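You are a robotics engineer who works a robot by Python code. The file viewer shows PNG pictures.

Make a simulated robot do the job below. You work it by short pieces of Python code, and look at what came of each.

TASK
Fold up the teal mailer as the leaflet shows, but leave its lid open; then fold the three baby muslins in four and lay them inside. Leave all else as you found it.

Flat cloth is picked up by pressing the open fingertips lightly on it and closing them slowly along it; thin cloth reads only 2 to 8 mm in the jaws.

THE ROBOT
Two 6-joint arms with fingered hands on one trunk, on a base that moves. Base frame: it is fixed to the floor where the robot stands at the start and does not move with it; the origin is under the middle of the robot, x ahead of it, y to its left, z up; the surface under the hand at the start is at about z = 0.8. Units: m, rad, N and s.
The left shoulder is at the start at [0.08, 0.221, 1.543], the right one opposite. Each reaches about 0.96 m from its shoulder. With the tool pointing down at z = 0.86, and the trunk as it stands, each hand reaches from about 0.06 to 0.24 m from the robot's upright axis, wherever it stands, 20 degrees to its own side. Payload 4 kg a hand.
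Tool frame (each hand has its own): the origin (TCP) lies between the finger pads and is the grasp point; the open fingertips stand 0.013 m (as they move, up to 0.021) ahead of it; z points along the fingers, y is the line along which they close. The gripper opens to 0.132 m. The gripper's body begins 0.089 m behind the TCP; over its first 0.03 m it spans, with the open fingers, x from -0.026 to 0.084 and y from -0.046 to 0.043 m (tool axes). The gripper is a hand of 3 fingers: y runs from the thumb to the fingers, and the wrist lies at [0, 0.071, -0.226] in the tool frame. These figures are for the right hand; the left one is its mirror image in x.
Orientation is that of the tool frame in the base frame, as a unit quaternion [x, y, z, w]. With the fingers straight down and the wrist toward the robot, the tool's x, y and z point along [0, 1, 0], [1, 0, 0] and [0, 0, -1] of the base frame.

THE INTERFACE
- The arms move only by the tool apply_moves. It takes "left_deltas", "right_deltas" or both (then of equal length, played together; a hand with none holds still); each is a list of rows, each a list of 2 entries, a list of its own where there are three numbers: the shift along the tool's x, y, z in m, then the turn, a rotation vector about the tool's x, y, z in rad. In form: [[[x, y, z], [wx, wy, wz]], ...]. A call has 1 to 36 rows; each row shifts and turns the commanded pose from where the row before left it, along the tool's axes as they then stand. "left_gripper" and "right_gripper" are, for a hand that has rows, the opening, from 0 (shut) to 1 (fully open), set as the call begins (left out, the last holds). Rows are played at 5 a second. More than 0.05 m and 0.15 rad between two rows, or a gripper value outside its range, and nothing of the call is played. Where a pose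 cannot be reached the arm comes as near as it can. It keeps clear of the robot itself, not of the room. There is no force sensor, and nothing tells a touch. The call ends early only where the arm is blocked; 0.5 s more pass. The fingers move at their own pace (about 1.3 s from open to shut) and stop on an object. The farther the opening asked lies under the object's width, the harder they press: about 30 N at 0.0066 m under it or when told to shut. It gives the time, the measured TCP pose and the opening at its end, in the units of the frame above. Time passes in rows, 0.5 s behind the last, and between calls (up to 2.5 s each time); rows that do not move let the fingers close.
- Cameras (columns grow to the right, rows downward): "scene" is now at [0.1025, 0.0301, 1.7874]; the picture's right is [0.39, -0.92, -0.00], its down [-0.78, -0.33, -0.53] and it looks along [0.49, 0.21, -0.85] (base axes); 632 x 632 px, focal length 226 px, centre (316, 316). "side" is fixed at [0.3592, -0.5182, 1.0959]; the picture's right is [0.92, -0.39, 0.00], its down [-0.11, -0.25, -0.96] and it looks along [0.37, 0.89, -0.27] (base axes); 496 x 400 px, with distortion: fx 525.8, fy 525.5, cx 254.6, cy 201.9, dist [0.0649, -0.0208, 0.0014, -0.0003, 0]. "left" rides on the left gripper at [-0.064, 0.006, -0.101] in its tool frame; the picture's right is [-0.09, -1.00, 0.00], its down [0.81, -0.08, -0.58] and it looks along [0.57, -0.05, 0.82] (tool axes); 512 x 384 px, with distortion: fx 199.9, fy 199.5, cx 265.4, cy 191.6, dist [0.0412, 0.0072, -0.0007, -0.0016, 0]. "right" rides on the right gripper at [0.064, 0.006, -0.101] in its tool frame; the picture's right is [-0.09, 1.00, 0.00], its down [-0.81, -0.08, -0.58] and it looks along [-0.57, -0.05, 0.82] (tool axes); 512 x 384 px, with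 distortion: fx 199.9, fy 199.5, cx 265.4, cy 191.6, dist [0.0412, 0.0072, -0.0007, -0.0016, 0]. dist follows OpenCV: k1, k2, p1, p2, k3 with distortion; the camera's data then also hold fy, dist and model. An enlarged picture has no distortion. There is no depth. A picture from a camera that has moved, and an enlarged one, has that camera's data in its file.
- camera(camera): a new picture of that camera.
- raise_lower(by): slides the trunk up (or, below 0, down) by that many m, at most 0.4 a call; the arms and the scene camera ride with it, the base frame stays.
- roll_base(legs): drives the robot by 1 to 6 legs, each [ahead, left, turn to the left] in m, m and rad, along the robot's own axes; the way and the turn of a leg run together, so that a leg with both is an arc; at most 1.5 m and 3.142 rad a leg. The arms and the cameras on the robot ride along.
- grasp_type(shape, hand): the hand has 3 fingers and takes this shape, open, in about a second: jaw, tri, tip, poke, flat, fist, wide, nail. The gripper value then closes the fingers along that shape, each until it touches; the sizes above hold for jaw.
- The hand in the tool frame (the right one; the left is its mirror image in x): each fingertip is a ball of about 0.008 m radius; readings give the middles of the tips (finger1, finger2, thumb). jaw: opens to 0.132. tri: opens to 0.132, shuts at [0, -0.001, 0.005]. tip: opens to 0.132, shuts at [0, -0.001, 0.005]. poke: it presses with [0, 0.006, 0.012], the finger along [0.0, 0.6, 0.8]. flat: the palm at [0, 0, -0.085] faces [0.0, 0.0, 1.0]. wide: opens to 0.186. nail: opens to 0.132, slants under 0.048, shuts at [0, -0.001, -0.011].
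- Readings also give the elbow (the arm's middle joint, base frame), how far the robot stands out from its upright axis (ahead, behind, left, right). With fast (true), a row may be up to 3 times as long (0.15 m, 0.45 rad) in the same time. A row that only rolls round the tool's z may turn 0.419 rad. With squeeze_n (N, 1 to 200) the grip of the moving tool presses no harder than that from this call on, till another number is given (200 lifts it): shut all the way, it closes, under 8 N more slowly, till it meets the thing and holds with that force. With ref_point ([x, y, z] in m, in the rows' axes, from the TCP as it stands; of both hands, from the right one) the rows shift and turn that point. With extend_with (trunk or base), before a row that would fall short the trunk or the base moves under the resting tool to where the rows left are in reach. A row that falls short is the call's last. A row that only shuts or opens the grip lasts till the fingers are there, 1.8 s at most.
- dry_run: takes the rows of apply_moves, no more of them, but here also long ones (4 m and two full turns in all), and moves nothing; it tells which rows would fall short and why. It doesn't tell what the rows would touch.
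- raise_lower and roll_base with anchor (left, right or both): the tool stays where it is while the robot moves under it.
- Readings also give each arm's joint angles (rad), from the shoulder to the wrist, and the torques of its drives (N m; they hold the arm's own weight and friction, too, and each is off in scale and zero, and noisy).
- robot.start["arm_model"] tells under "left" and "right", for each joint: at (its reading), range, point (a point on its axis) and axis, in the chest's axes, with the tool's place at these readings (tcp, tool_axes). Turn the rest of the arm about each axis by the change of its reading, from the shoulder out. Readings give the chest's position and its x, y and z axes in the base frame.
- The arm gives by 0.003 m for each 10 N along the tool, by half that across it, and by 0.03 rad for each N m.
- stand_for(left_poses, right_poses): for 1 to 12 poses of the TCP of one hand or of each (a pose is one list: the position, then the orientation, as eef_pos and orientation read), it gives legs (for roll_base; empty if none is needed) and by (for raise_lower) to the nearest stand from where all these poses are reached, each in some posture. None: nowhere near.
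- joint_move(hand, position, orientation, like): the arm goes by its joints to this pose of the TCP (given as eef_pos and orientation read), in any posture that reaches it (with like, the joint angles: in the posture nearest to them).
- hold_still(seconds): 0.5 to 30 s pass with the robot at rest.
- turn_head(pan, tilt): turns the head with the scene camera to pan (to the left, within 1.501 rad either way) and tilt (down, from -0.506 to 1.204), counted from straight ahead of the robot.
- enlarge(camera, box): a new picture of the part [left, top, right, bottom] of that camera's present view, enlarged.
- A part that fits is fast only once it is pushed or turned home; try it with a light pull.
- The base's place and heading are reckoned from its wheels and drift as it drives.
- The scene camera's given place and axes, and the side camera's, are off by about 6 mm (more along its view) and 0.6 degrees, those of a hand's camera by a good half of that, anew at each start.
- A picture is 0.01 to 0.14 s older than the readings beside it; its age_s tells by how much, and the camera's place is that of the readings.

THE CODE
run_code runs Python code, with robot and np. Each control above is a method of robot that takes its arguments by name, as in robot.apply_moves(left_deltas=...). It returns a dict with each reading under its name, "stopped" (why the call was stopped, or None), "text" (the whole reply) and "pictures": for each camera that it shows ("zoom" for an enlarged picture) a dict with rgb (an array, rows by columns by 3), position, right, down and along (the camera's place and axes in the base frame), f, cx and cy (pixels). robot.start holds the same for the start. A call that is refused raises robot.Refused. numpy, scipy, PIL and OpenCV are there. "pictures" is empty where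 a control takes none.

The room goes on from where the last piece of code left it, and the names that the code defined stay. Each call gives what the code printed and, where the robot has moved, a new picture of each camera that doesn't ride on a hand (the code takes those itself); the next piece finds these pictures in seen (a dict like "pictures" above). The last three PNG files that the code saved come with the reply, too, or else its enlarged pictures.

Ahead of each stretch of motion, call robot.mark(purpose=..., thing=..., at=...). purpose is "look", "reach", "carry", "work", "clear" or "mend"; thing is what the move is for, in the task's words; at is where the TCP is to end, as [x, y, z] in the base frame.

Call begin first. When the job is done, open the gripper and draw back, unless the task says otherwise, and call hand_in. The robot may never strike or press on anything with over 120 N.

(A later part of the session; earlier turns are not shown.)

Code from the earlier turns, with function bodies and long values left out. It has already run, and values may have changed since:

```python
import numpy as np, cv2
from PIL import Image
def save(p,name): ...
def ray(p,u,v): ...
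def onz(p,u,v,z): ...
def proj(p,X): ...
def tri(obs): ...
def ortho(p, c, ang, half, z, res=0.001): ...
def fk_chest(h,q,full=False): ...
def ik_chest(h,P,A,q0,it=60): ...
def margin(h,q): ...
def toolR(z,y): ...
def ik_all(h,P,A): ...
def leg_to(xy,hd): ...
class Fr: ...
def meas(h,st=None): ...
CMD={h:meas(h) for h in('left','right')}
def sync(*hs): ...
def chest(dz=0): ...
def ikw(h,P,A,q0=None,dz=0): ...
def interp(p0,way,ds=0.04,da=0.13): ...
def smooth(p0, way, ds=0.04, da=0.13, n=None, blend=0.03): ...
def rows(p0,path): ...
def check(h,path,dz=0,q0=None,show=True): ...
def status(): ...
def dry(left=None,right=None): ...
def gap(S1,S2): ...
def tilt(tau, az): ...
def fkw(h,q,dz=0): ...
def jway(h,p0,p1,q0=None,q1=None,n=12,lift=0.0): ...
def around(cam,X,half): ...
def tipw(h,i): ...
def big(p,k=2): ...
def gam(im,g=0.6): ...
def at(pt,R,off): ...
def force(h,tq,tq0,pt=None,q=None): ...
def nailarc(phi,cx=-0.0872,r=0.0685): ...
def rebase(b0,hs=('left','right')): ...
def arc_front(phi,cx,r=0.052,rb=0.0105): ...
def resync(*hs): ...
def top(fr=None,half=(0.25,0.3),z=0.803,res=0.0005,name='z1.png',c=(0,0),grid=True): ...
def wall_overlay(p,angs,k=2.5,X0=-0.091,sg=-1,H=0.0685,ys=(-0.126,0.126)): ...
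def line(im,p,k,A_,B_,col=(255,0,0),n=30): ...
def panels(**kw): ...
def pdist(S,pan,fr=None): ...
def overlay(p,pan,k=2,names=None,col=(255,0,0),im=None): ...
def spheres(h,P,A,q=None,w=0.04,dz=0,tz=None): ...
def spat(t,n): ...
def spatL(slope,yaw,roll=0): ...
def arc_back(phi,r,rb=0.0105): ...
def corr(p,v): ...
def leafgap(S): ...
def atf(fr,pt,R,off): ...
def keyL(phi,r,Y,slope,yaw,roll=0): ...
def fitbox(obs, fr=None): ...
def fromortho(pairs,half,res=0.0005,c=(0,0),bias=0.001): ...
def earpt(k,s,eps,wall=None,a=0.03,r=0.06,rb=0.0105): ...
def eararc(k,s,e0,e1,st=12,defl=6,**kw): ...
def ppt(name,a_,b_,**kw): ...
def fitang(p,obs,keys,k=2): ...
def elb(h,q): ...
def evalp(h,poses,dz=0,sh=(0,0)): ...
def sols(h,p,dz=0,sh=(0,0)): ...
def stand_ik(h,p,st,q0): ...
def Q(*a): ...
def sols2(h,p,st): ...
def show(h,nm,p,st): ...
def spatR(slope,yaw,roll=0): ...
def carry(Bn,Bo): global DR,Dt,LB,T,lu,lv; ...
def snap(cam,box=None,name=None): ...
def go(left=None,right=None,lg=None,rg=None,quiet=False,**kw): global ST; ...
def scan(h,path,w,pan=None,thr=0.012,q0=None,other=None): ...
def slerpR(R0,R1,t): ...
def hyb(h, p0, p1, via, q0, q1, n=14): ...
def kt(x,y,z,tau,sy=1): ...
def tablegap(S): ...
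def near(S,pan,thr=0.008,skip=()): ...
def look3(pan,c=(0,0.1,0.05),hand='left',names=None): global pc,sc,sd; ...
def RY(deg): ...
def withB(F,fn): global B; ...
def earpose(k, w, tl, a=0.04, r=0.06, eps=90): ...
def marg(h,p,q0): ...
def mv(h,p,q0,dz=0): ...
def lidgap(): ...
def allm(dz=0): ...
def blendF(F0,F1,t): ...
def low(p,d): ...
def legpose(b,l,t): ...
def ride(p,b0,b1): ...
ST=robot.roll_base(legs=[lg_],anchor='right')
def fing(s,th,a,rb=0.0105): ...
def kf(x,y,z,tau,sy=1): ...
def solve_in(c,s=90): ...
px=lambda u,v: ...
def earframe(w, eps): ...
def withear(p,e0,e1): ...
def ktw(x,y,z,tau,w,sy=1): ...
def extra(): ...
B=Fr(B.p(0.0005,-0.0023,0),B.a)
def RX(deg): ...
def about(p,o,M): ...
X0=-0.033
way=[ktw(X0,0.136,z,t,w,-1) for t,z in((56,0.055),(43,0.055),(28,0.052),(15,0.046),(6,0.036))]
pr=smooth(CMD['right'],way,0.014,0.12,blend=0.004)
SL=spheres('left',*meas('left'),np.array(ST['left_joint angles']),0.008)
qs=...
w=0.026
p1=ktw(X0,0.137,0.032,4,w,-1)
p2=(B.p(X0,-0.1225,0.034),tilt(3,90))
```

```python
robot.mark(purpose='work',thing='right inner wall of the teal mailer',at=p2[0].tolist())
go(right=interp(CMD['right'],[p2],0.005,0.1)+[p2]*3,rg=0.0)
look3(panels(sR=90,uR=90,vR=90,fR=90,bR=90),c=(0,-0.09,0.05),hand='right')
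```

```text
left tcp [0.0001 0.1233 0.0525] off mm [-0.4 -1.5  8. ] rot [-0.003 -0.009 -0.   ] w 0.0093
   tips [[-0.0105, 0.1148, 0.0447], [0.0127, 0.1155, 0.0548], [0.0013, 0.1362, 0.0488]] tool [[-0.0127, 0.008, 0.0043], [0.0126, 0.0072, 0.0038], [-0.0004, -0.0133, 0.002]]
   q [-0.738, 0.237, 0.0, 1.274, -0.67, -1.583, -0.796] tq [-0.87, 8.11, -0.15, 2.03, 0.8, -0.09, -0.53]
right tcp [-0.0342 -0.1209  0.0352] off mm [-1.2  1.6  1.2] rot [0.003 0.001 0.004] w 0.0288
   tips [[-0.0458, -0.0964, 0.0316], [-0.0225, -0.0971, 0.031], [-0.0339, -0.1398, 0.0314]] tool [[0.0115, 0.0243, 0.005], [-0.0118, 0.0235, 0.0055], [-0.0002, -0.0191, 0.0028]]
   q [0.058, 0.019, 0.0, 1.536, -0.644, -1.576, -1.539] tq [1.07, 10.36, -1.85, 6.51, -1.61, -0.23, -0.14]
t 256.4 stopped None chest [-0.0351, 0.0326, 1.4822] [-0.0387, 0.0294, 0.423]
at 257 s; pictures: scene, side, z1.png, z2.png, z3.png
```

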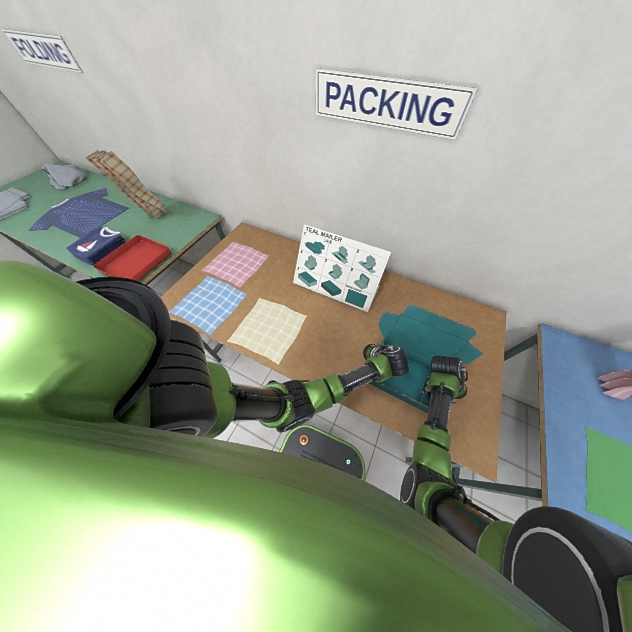

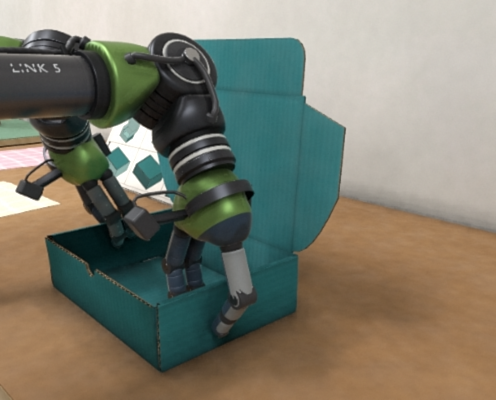

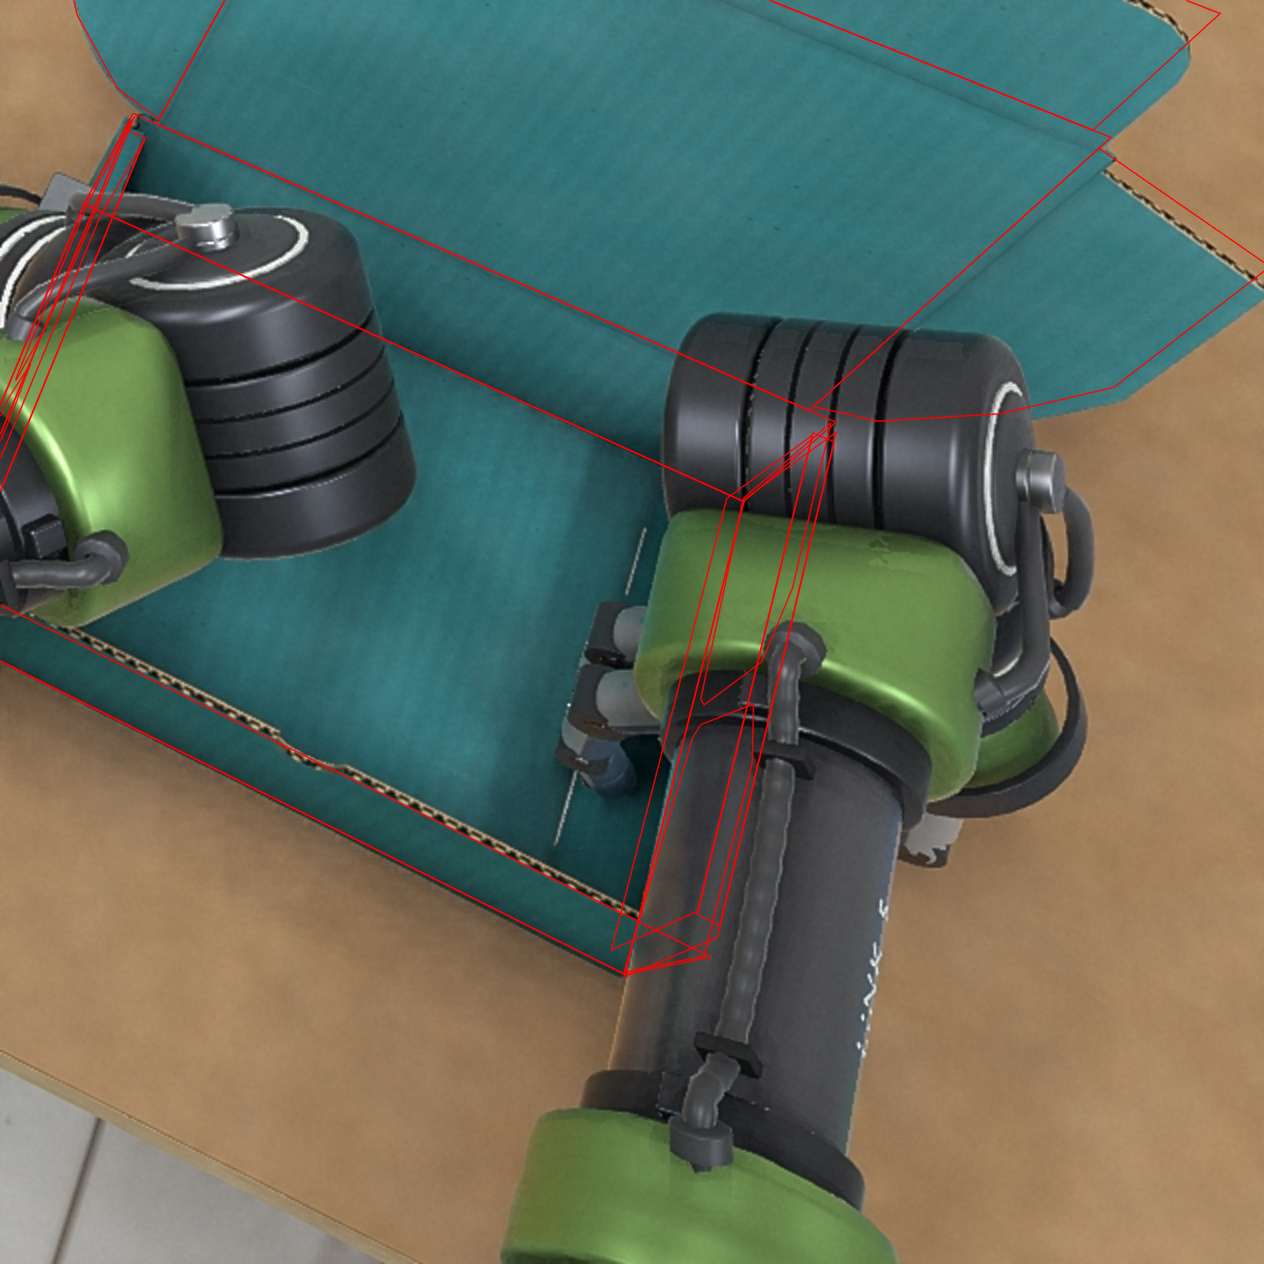

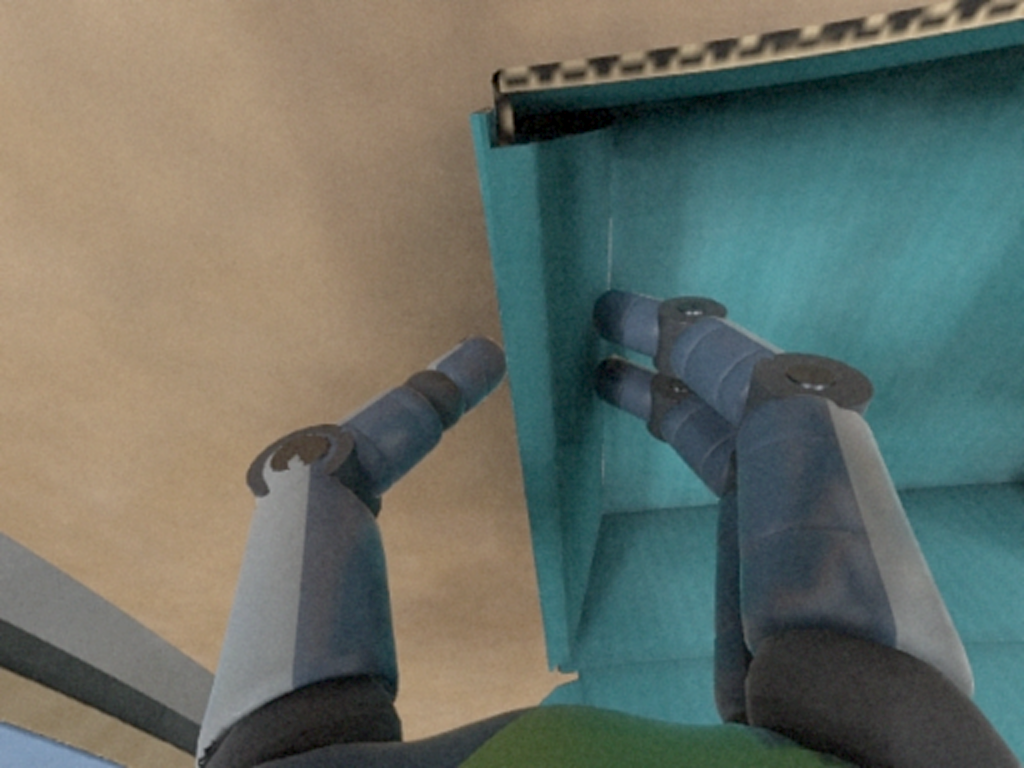

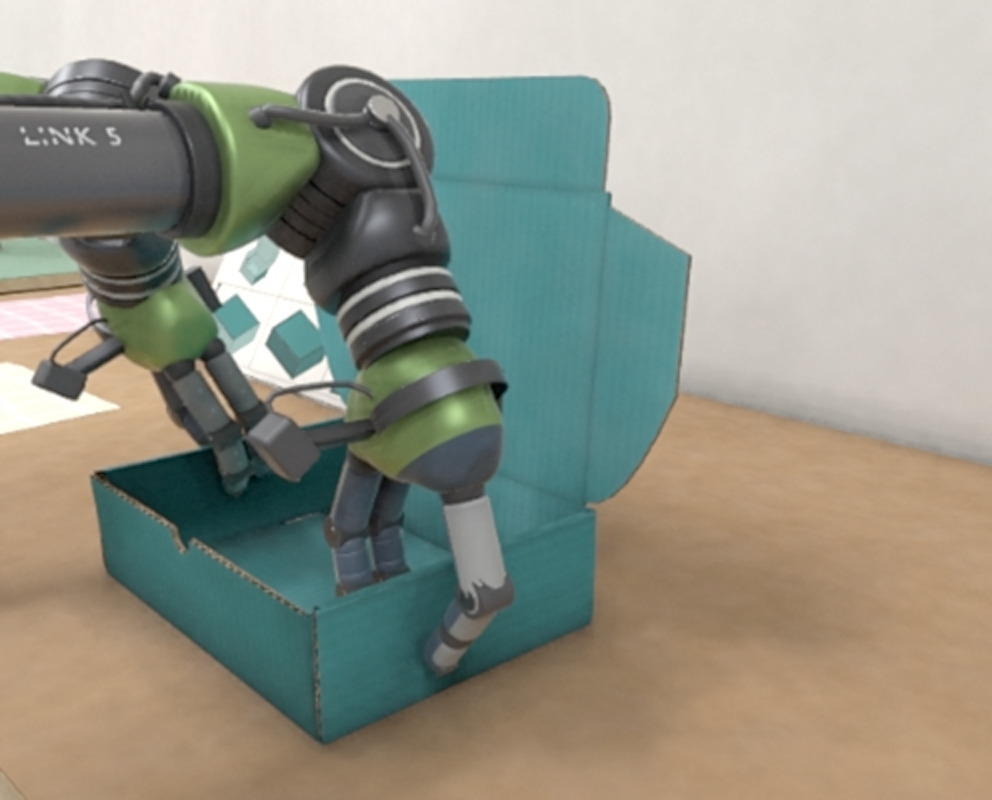

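```python
go(right=[p2]*4,rg=0.0,squeeze_n=30)
print(ST['text'][-300:])
look3(panels(sR=90,uR=90,vR=90,fR=90,bR=90),c=(0,-0.09,0.05),hand='right')
```

```text
left tcp [0.0001 0.123  0.0524] off mm [-0.4 -1.8  7.9] rot [-0.004 -0.009  0.002] w 0.0093
   tips [[-0.0105, 0.1145, 0.0446], [0.0128, 0.1152, 0.0547], [0.0012, 0.1359, 0.0487]] tool [[-0.0127, 0.008, 0.0043], [0.0126, 0.0072, 0.0038], [-0.0004, -0.0133, 0.002]]
   q [-0.738, 0.237, 0.0, 1.274, -0.668, -1.583, -0.796] tq [-1.08, 8.16, -0.03, 2.23, 0.76, -0.17, -0.53]
right tcp [-0.0342 -0.1215  0.0353] off mm [-1.2  1.   1.3] rot [0.003 0.003 0.004] w 0.0229
   tips [[-0.0465, -0.1024, 0.0314], [-0.0224, -0.1022, 0.031], [-0.034, -0.1359, 0.033]] tool [[0.0122, 0.0189, 0.005], [-0.0119, 0.019, 0.0053], [-0.0001, -0.0145, 0.0015]]
   q [0.059, 0.019, 0.0, 1.538, -0.642, -1.574, -1.541] tq [0.78, 10.05, -1.6, 6.71, -1.24, -0.19, -0.22]
t 258.1 stopped None chest [-0.035, 0.0323, 1.4822] [-0.0387, 0.0294, 0.423]
, -1.222]
trunk travel left (down, up): [-0.735, 0.105]
robot x, y, heading: [-0.0387, 0.0294, 0.423]
stands out: [0.54, 0.29, 0.32, 0.37]
chest position: [-0.035, 0.0323, 1.4822]
chest axes: [[0.9124, 0.4093, -0.0008], [-0.4093, 0.9124, 0.0002], [0.0008, 0.0001, 1.0]]
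head pan, tilt: [0.403, 1.004]
at 258 s; pictures: scene, side, z1.png, z2.png, z3.png
```

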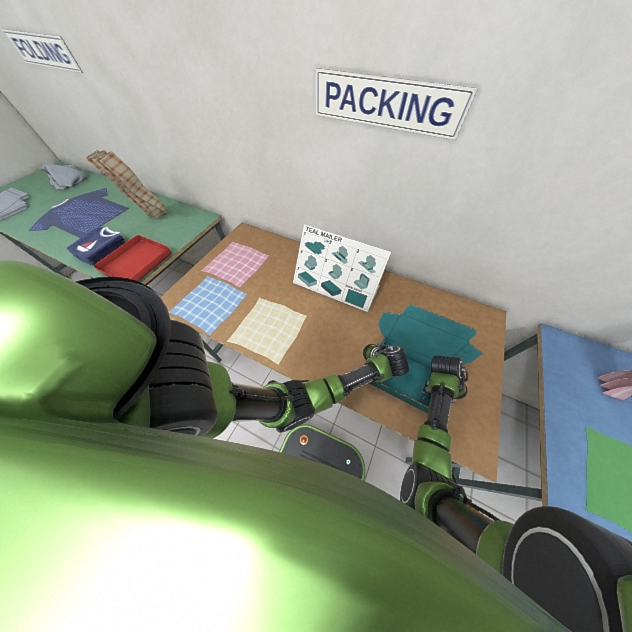

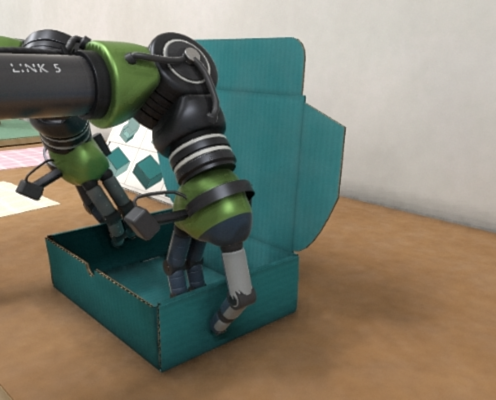

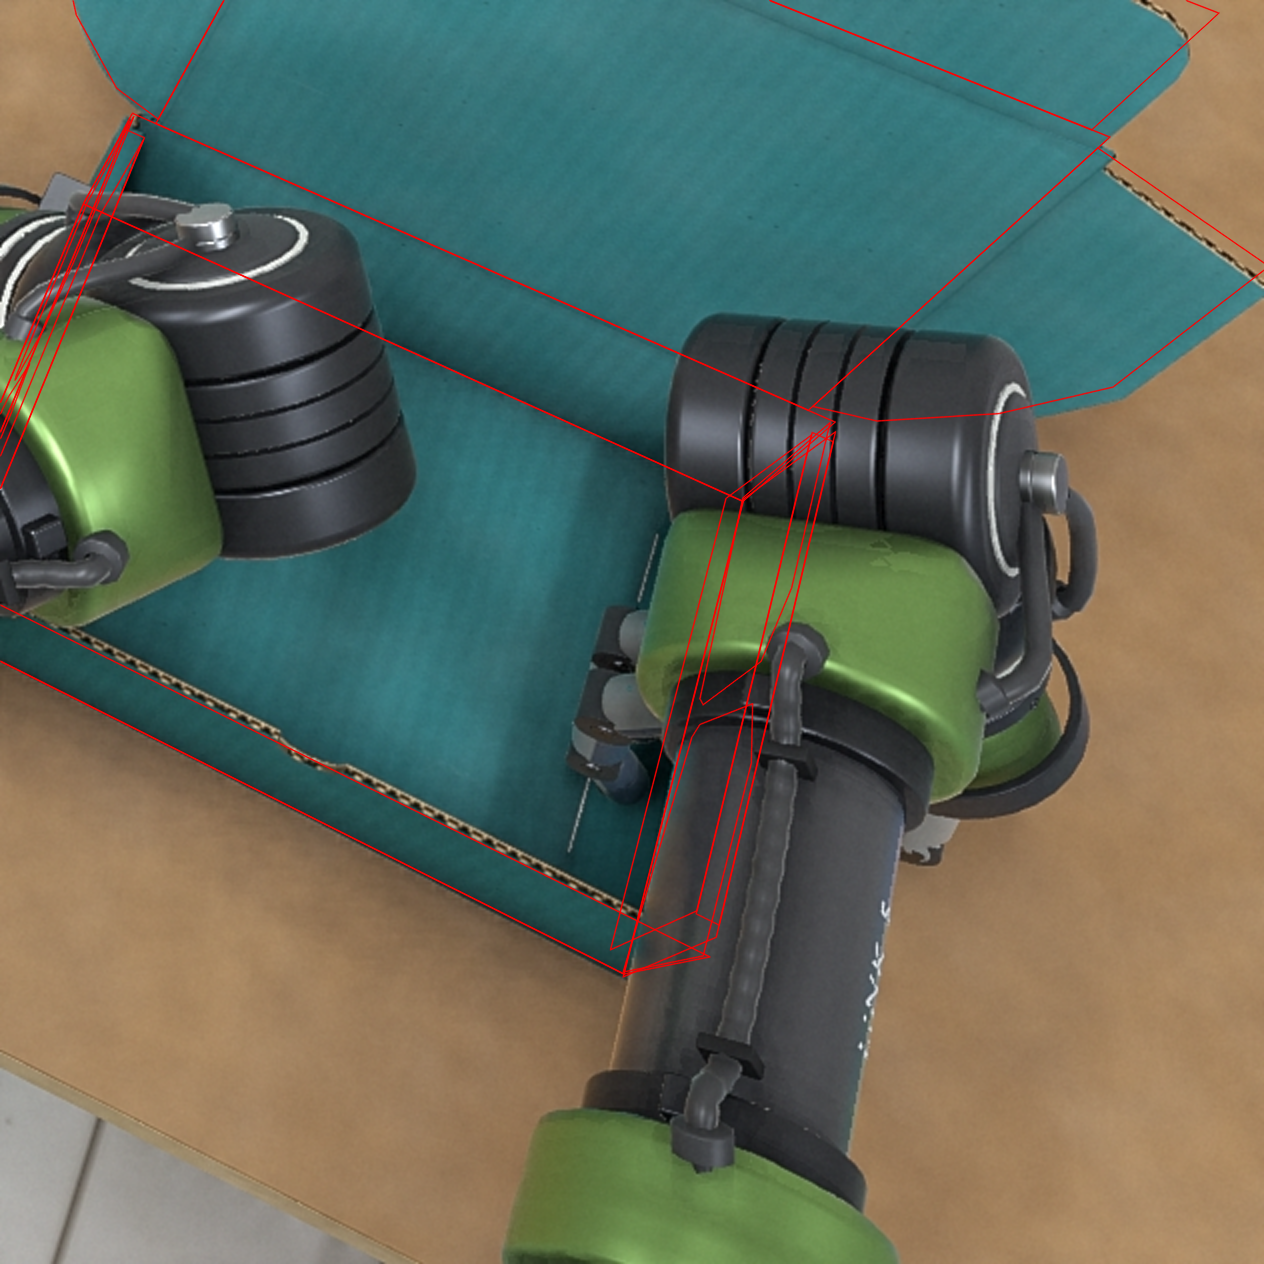

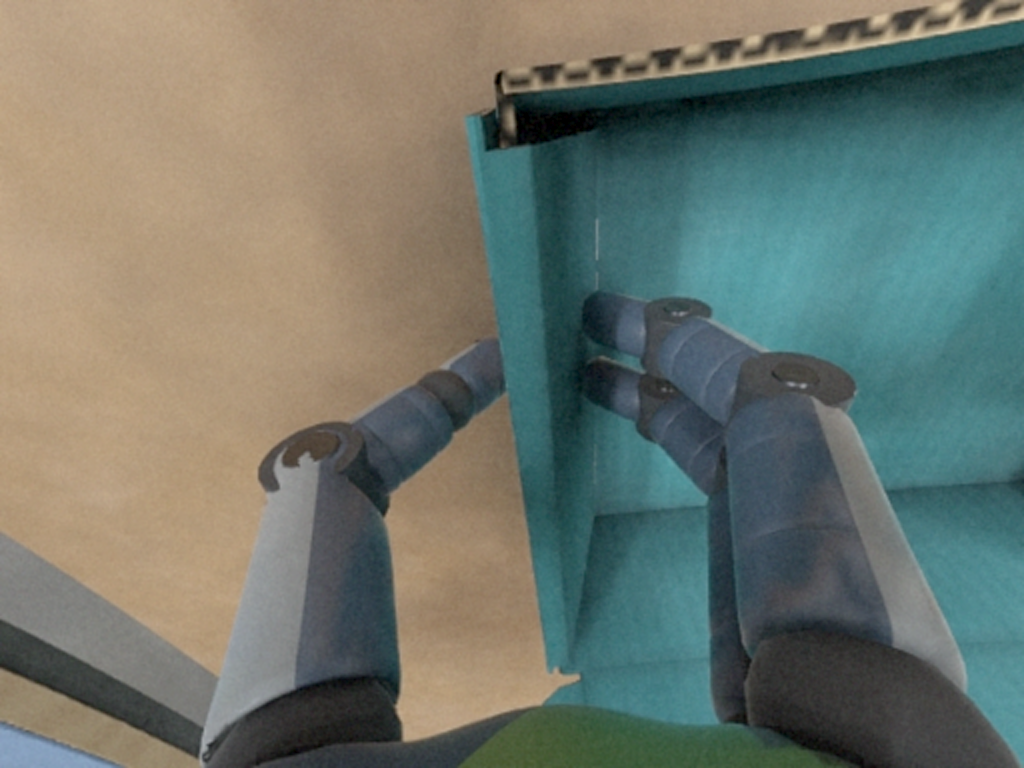

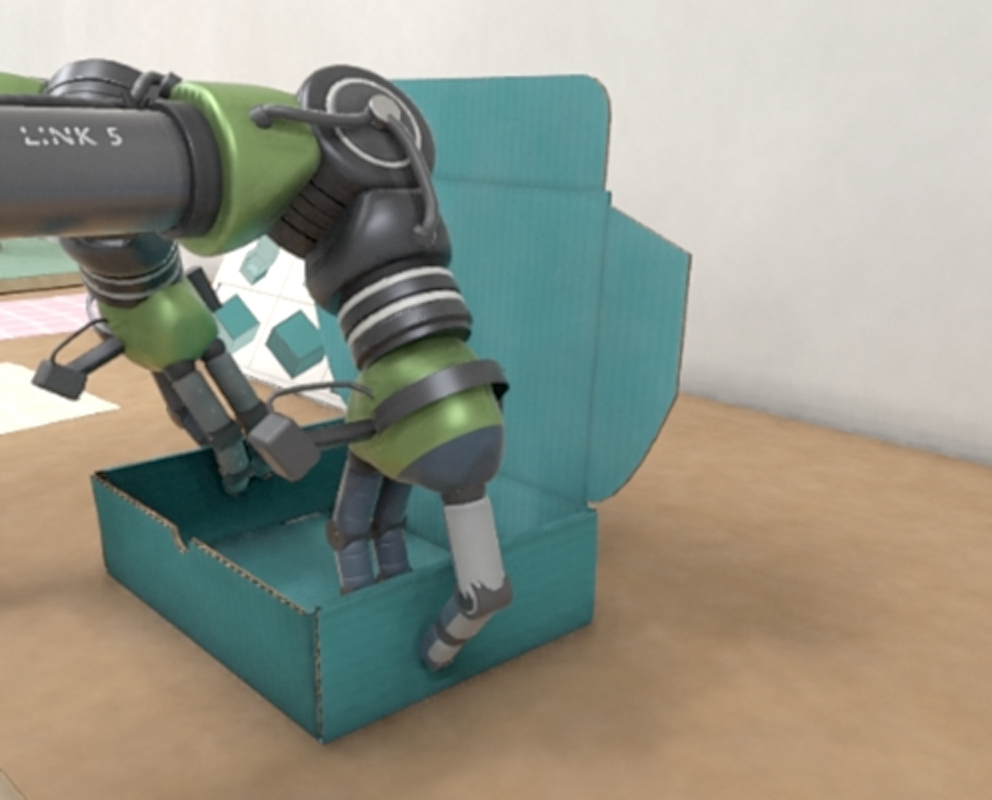

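```python
r=robot.camera(camera='right'); print(r['text'][:1500])
p=snap('right',[200,20,380,200]); Image.fromarray(gam(p['rgb'],0.6)).save('z1.png')
p=snap('scene',around('scene',B.p(-0.04,-0.11,0.02),18)); Image.fromarray(gam(p['rgb'],0.6)).save('z2.png')
p=snap('left'); Image.fromarray(gam(big(p,2),0.6)).save('z3.png')
```

```text
taken
at 258 s; pictures: z1.png, z2.png, z3.png
```

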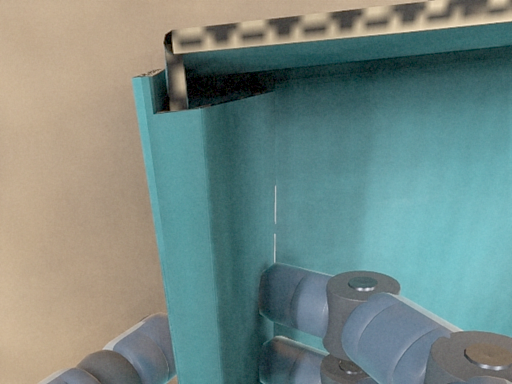

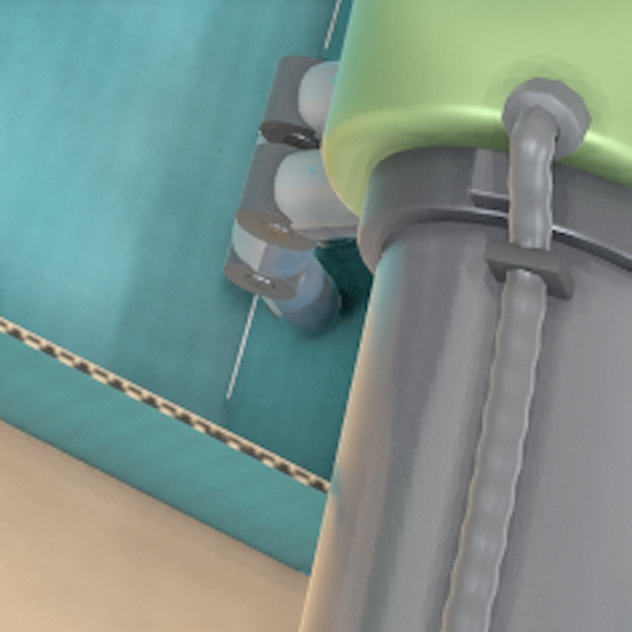

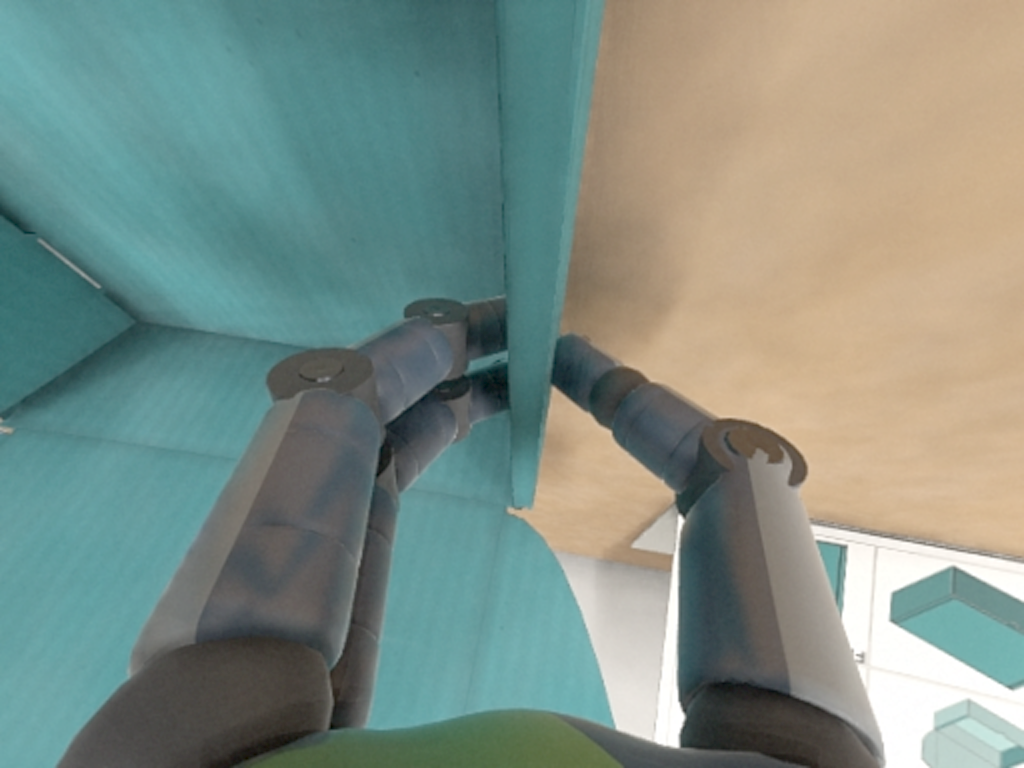

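```python
p3=(B.p(X0,-0.1230,0.035),tilt(8,90))
go(right=interp(CMD['right'],[p3],0.005,0.03)+[p3]*3,rg=0.0,squeeze_n=200)
p=snap('right'); Image.fromarray(gam(big(p,2),0.6)).save('z1.png')
p=snap('scene',around('scene',B.p(-0.02,-0.11,0.02),25)); Image.fromarray(gam(p['rgb'],0.6)).save('z2.png')
p=snap('left',[0,150,150,300]); Image.fromarray(gam(p['rgb'],0.6)).save('z3.png')
```

```text
left tcp [0.     0.1231 0.0524] off mm [-0.5 -1.7  7.9] rot [-0.004 -0.009  0.002] w 0.0093
   tips [[-0.0105, 0.1146, 0.0446], [0.0127, 0.1154, 0.0547], [0.0012, 0.136, 0.0487]] tool [[-0.0127, 0.008, 0.0043], [0.0126, 0.0072, 0.0038], [-0.0004, -0.0133, 0.002]]
   q [-0.738, 0.237, 0.0, 1.274, -0.668, -1.583, -0.796] tq [-0.9, 8.1, 0.1, 1.74, 0.79, -0.13, -0.52]
right tcp [-0.034  -0.1226  0.0359] off mm [-1.   0.4  0.9] rot [-0.002 -0.003  0.004] w 0.0229
   tips [[-0.0463, -0.1033, 0.0335], [-0.0222, -0.103, 0.0333], [-0.0344, -0.1353, 0.0329]] tool [[0.0122, 0.0189, 0.005], [-0.0119, 0.019, 0.0053], [0.0004, -0.013, 0.0012]]
   q [0.112, 0.014, 0.0, 1.555, -0.56, -1.552, -1.592] tq [0.33, 10.25, -1.3, 7.08, -1.17, -0.13, -0.15]
t 259.4 stopped None chest [-0.035, 0.0323, 1.4822] [-0.0387, 0.0294, 0.423]
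at 260 s; pictures: scene, side, z1.png, z2.png, z3.png
```

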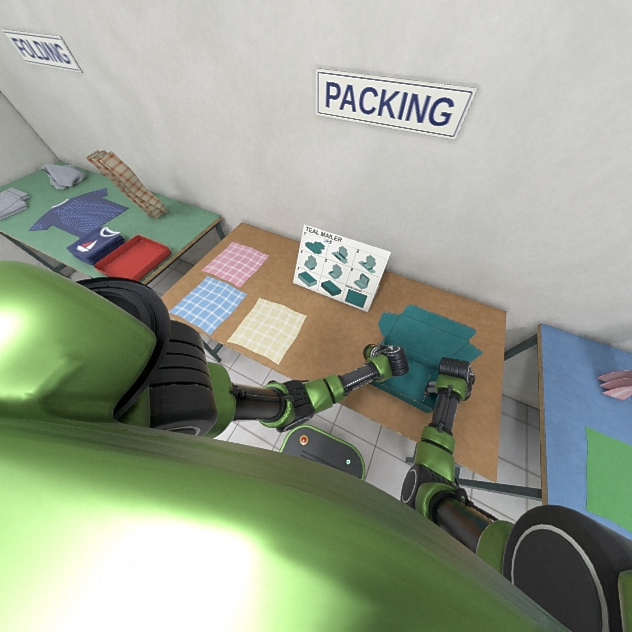

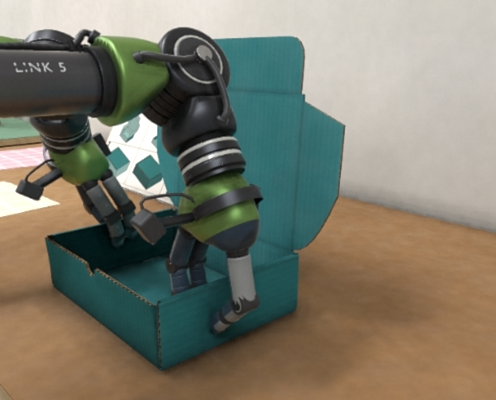

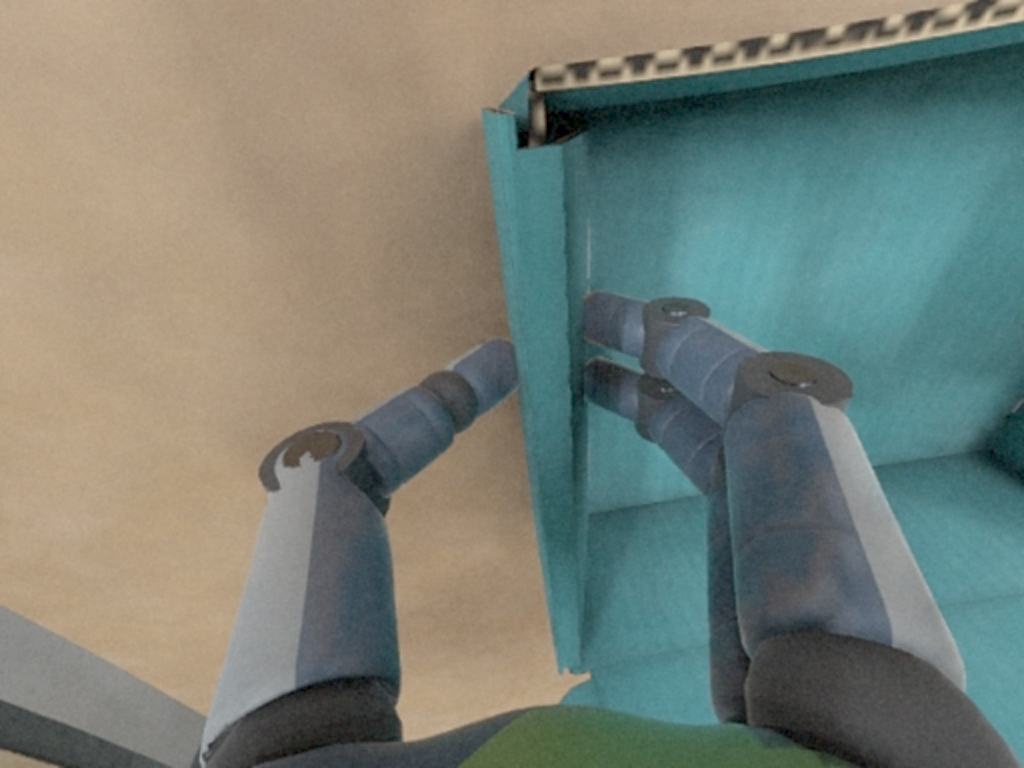

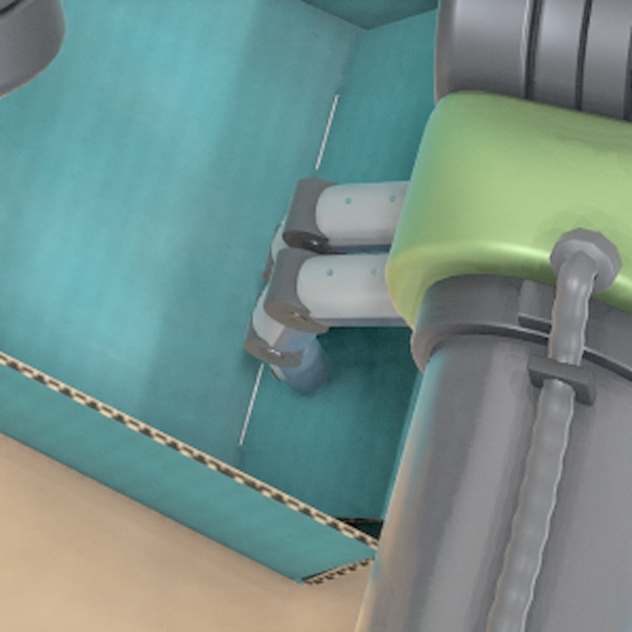

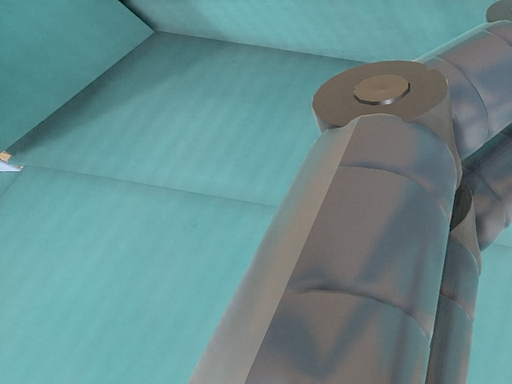

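```python
go(right=[p3],rg=0.005/0.132)
p=snap('right'); Image.fromarray(gam(big(p,2),0.6)).save('z1.png')
p=snap('scene',around('scene',B.p(-0.02,-0.11,0.02),25)); Image.fromarray(gam(p['rgb'],0.6)).save('z2.png')
p=snap('left',[0,60,130,190]); Image.fromarray(gam(p['rgb'],0.6)).save('z3.png')
```

```text
left tcp [0.0001 0.1233 0.0524] off mm [-0.4 -1.5  7.9] rot [-0.002 -0.009  0.002] w 0.0093
   tips [[-0.0096, 0.1162, 0.0449], [0.0128, 0.1156, 0.0546], [0.0012, 0.1362, 0.0487]] tool [[-0.0118, 0.0066, 0.0042], [0.0126, 0.0072, 0.0038], [-0.0004, -0.0133, 0.002]]
   q [-0.737, 0.237, 0.0, 1.274, -0.67, -1.583, -0.796] tq [-1.99, 8.75, 0.11, 2.38, 1.26, 0.17, -0.55]
right tcp [-0.0342 -0.125   0.0361] off mm [-1.2 -2.   1.1] rot [-0.002 -0.003  0.002] w 0.018
   tips [[-0.0469, -0.1131, 0.0345], [-0.0231, -0.1149, 0.0354], [-0.0346, -0.1355, 0.035]] tool [[0.0126, 0.0116, 0.0032], [-0.0112, 0.0099, 0.0021], [0.0004, -0.0106, -0.0004]]
   q [0.115, 0.014, 0.0, 1.555, -0.562, -1.552, -1.593] tq [-2.02, 10.52, -1.43, 6.94, 0.26, 0.15, -0.01]
t 260.4 stopped None chest [-0.0348, 0.0314, 1.4822] [-0.0387, 0.0294, 0.422]
at 260 s; pictures: scene, side, z1.png, z2.png, z3.png
```

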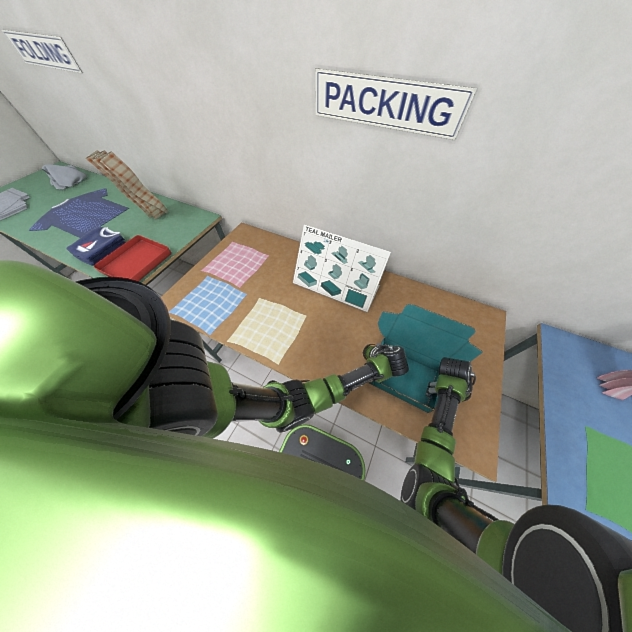

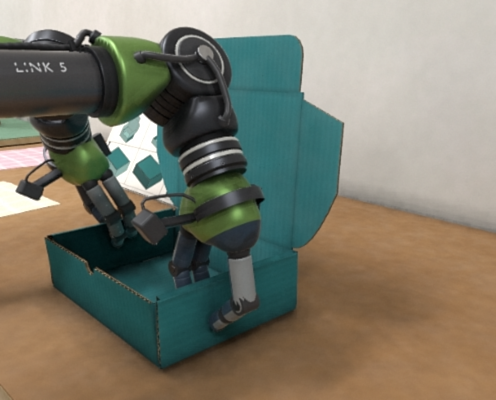

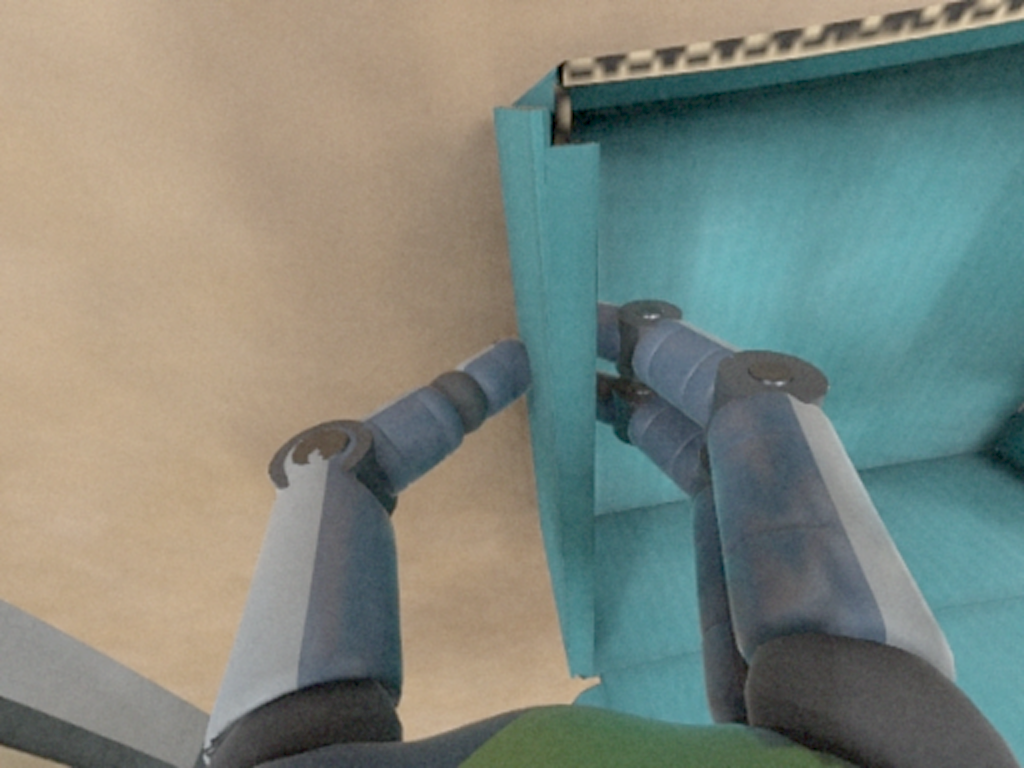

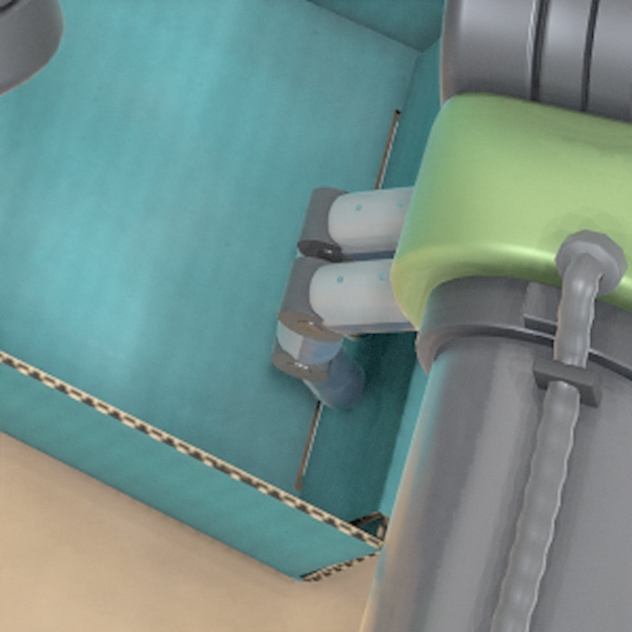

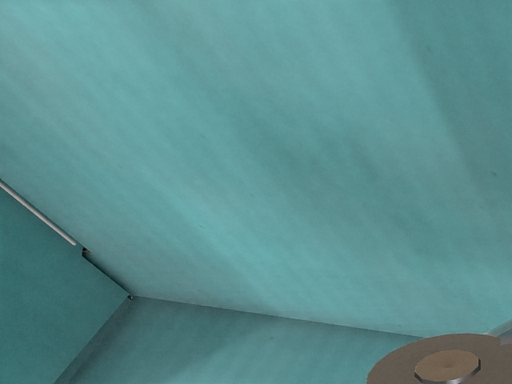

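```python
p4=(B.p(X0,-0.1230,0.026),tilt(4,90))
robot.mark(purpose='work',thing='right wall of the teal mailer, tabs into their slots',at=p4[0].tolist())
go(right=interp(CMD['right'],[p4],0.004,0.03))
p=snap('right'); Image.fromarray(gam(big(p,2),0.6)).save('z1.png')
p=snap('scene',around('scene',B.p(-0.02,-0.11,0.02),25)); Image.fromarray(gam(p['rgb'],0.6)).save('z2.png')
p=snap('left',[0,70,100,170]); Image.fromarray(gam(p['rgb'],0.6)).save('z3.png')
```

```text
left tcp [0.0001 0.1229 0.0524] off mm [-0.4 -1.9  7.9] rot [-0.002 -0.009  0.002] w 0.0093
   tips [[-0.0096, 0.1158, 0.0449], [0.0127, 0.1151, 0.0546], [0.0012, 0.1358, 0.0487]] tool [[-0.0118, 0.0066, 0.0042], [0.0126, 0.0072, 0.0038], [-0.0004, -0.0133, 0.002]]
   q [-0.737, 0.239, 0.0, 1.269, -0.67, -1.581, -0.794] tq [-1.78, 7.7, 0.02, 2.51, 1.18, -0.32, -0.66]
right tcp [-0.0342 -0.1251  0.0318] off mm [-1.2 -2.1  5.8] rot [ 0.003 -0.002  0.002] w 0.0161
   tips [[-0.0468, -0.1133, 0.0294], [-0.0225, -0.115, 0.0301], [-0.0346, -0.1357, 0.0314]] tool [[0.0126, 0.0116, 0.0032], [-0.0117, 0.0099, 0.0025], [0.0004, -0.0106, -0.0004]]
   q [0.077, 0.021, 0.0, 1.525, -0.625, -1.557, -1.548] tq [-1.98, 7.66, -1.43, 4.14, 1.19, 0.69, 0.07]
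t 261.6 stopped None chest [-0.036, 0.0312, 1.4823] [-0.0387, 0.0294, 0.423]
at 262 s; pictures: scene, side, z1.png, z2.png, z3.png
```

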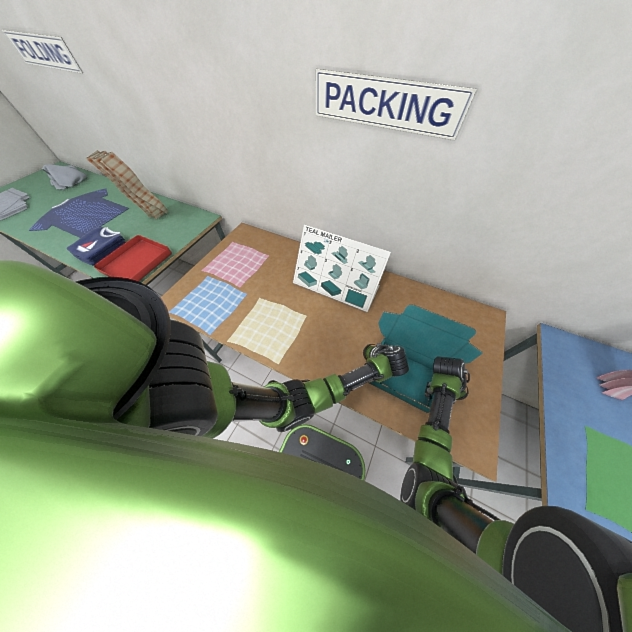

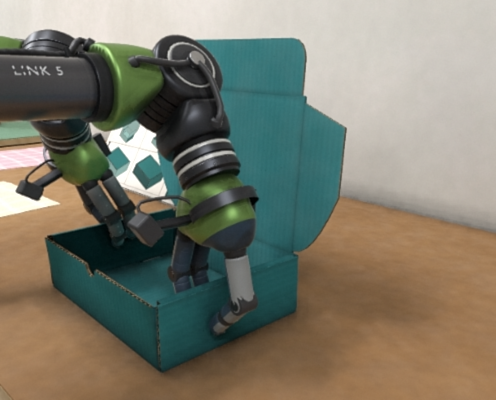

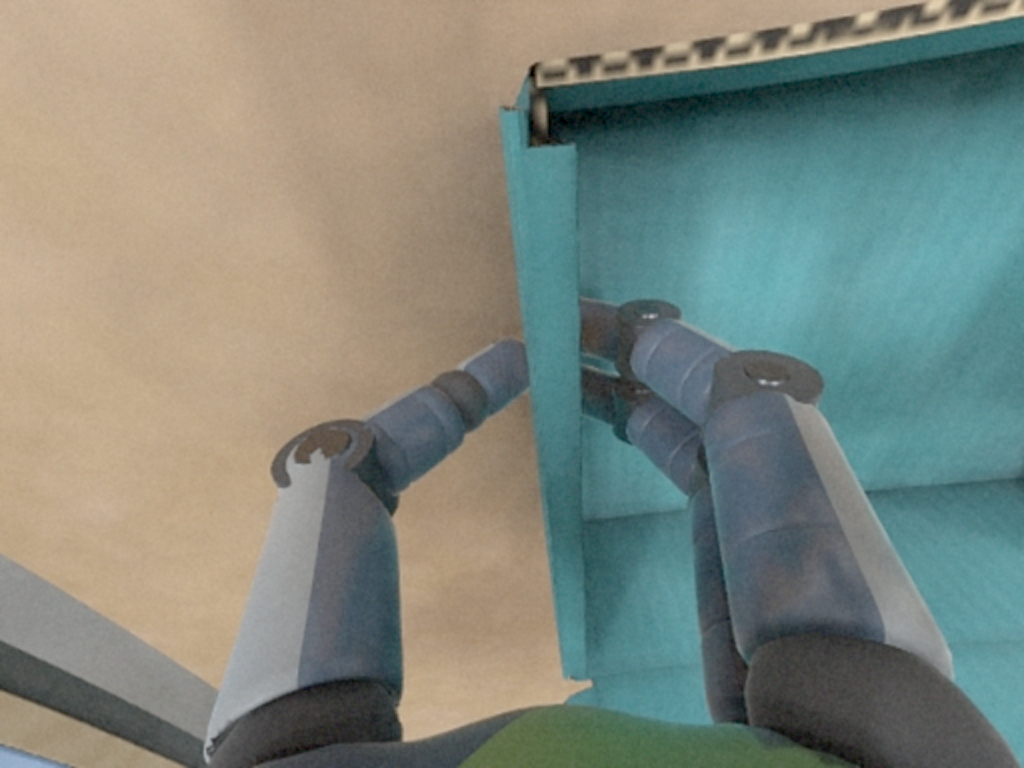

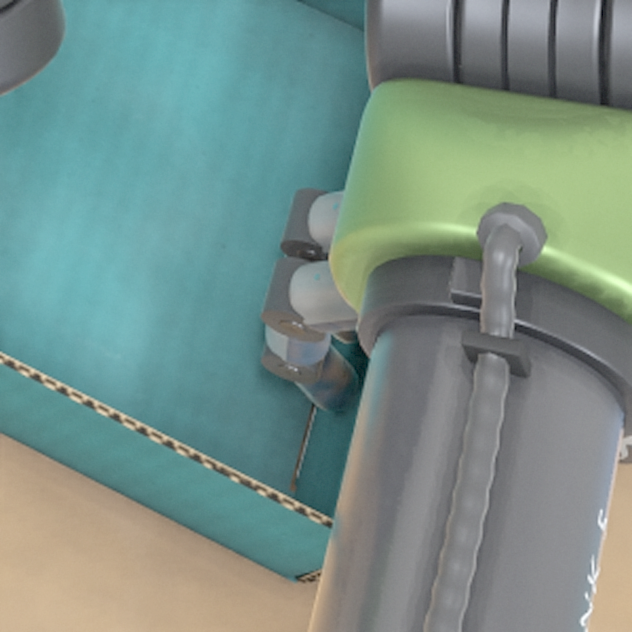

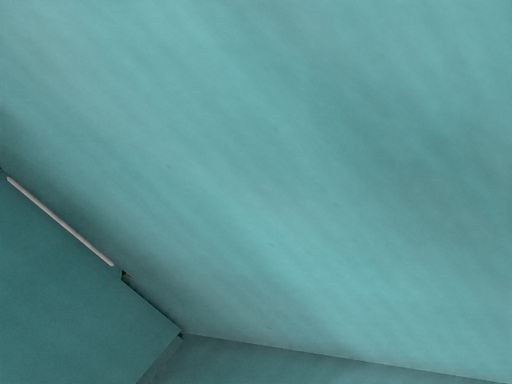

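```python
print([k for k in ST.keys()])
p5=(B.p(X0,-0.1220,0.036),tilt(5,90))
robot.mark(purpose='clear',thing='right wall of the teal mailer',at=p5[0].tolist())
go(right=[p4,p4,(B.p(X0,-0.1225,0.031),tilt(4.5,90)),p5],rg=0.045/0.132)
p=snap('right'); Image.fromarray(gam(big(p,2),0.6)).save('z1.png')
p=snap('scene',around('scene',B.p(-0.02,-0.11,0.02),25)); Image.fromarray(gam(p['rgb'],0.6)).save('z2.png')
p=snap('left',[0,70,100,170]); Image.fromarray(gam(p['rgb'],0.6)).save('z3.png')
```

```text
['stopped', 'text', 't', 'left_eef_pos', 'left_orientation', 'left_grip_width', 'left_shape', 'left_fingertips', 'left_joint angles', 'left_joint torques', 'left_elbow', 'right_eef_pos', 'right_orientation', 'right_grip_width', 'right_shape', 'right_fingertips', 'right_joint angles', 'right_joint torques', 'right_elbow', "right joints allow a turn about the tool's z of", 'trunk travel left (down, up)', 'robot x, y, heading', 'stands out', 'chest position', 'chest axes', 'head pan, tilt', 'pictures']
left tcp [0.0002 0.123  0.0524] off mm [-0.3 -1.8  7.9] rot [-0.002 -0.009  0.002] w 0.0093
   tips [[-0.0095, 0.116, 0.0449], [0.0129, 0.1153, 0.0546], [0.0014, 0.1359, 0.0487]] tool [[-0.0118, 0.0066, 0.0042], [0.0126, 0.0072, 0.0038], [-0.0004, -0.0133, 0.002]]
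   q [-0.738, 0.237, 0.0, 1.272, -0.67, -1.583, -0.796] tq [-1.37, 8.15, -0.04, 2.05, 0.95, -0.19, -0.54]
right tcp [-0.0345 -0.1223  0.0369] off mm [-1.5 -0.3  0.9] rot [-0.    -0.003  0.002] w 0.0443
   tips [[-0.0464, -0.0924, 0.0354], [-0.0228, -0.0919, 0.0344], [-0.0344, -0.1532, 0.03]] tool [[0.0119, 0.0296, 0.0041], [-0.0117, 0.03, 0.0052], [0.0, -0.0314, 0.0042]]
   q [0.079, 0.014, 0.0, 1.552, -0.611, -1.569, -1.56] tq [-0.31, 9.88, -1.4, 7.0, -0.46, -0.09, -0.14]
t 263.9 stopped None chest [-0.0349, 0.0319, 1.4822] [-0.0387, 0.0294, 0.423]
at 264 s; pictures: scene, side, z1.png, z2.png, z3.png
```

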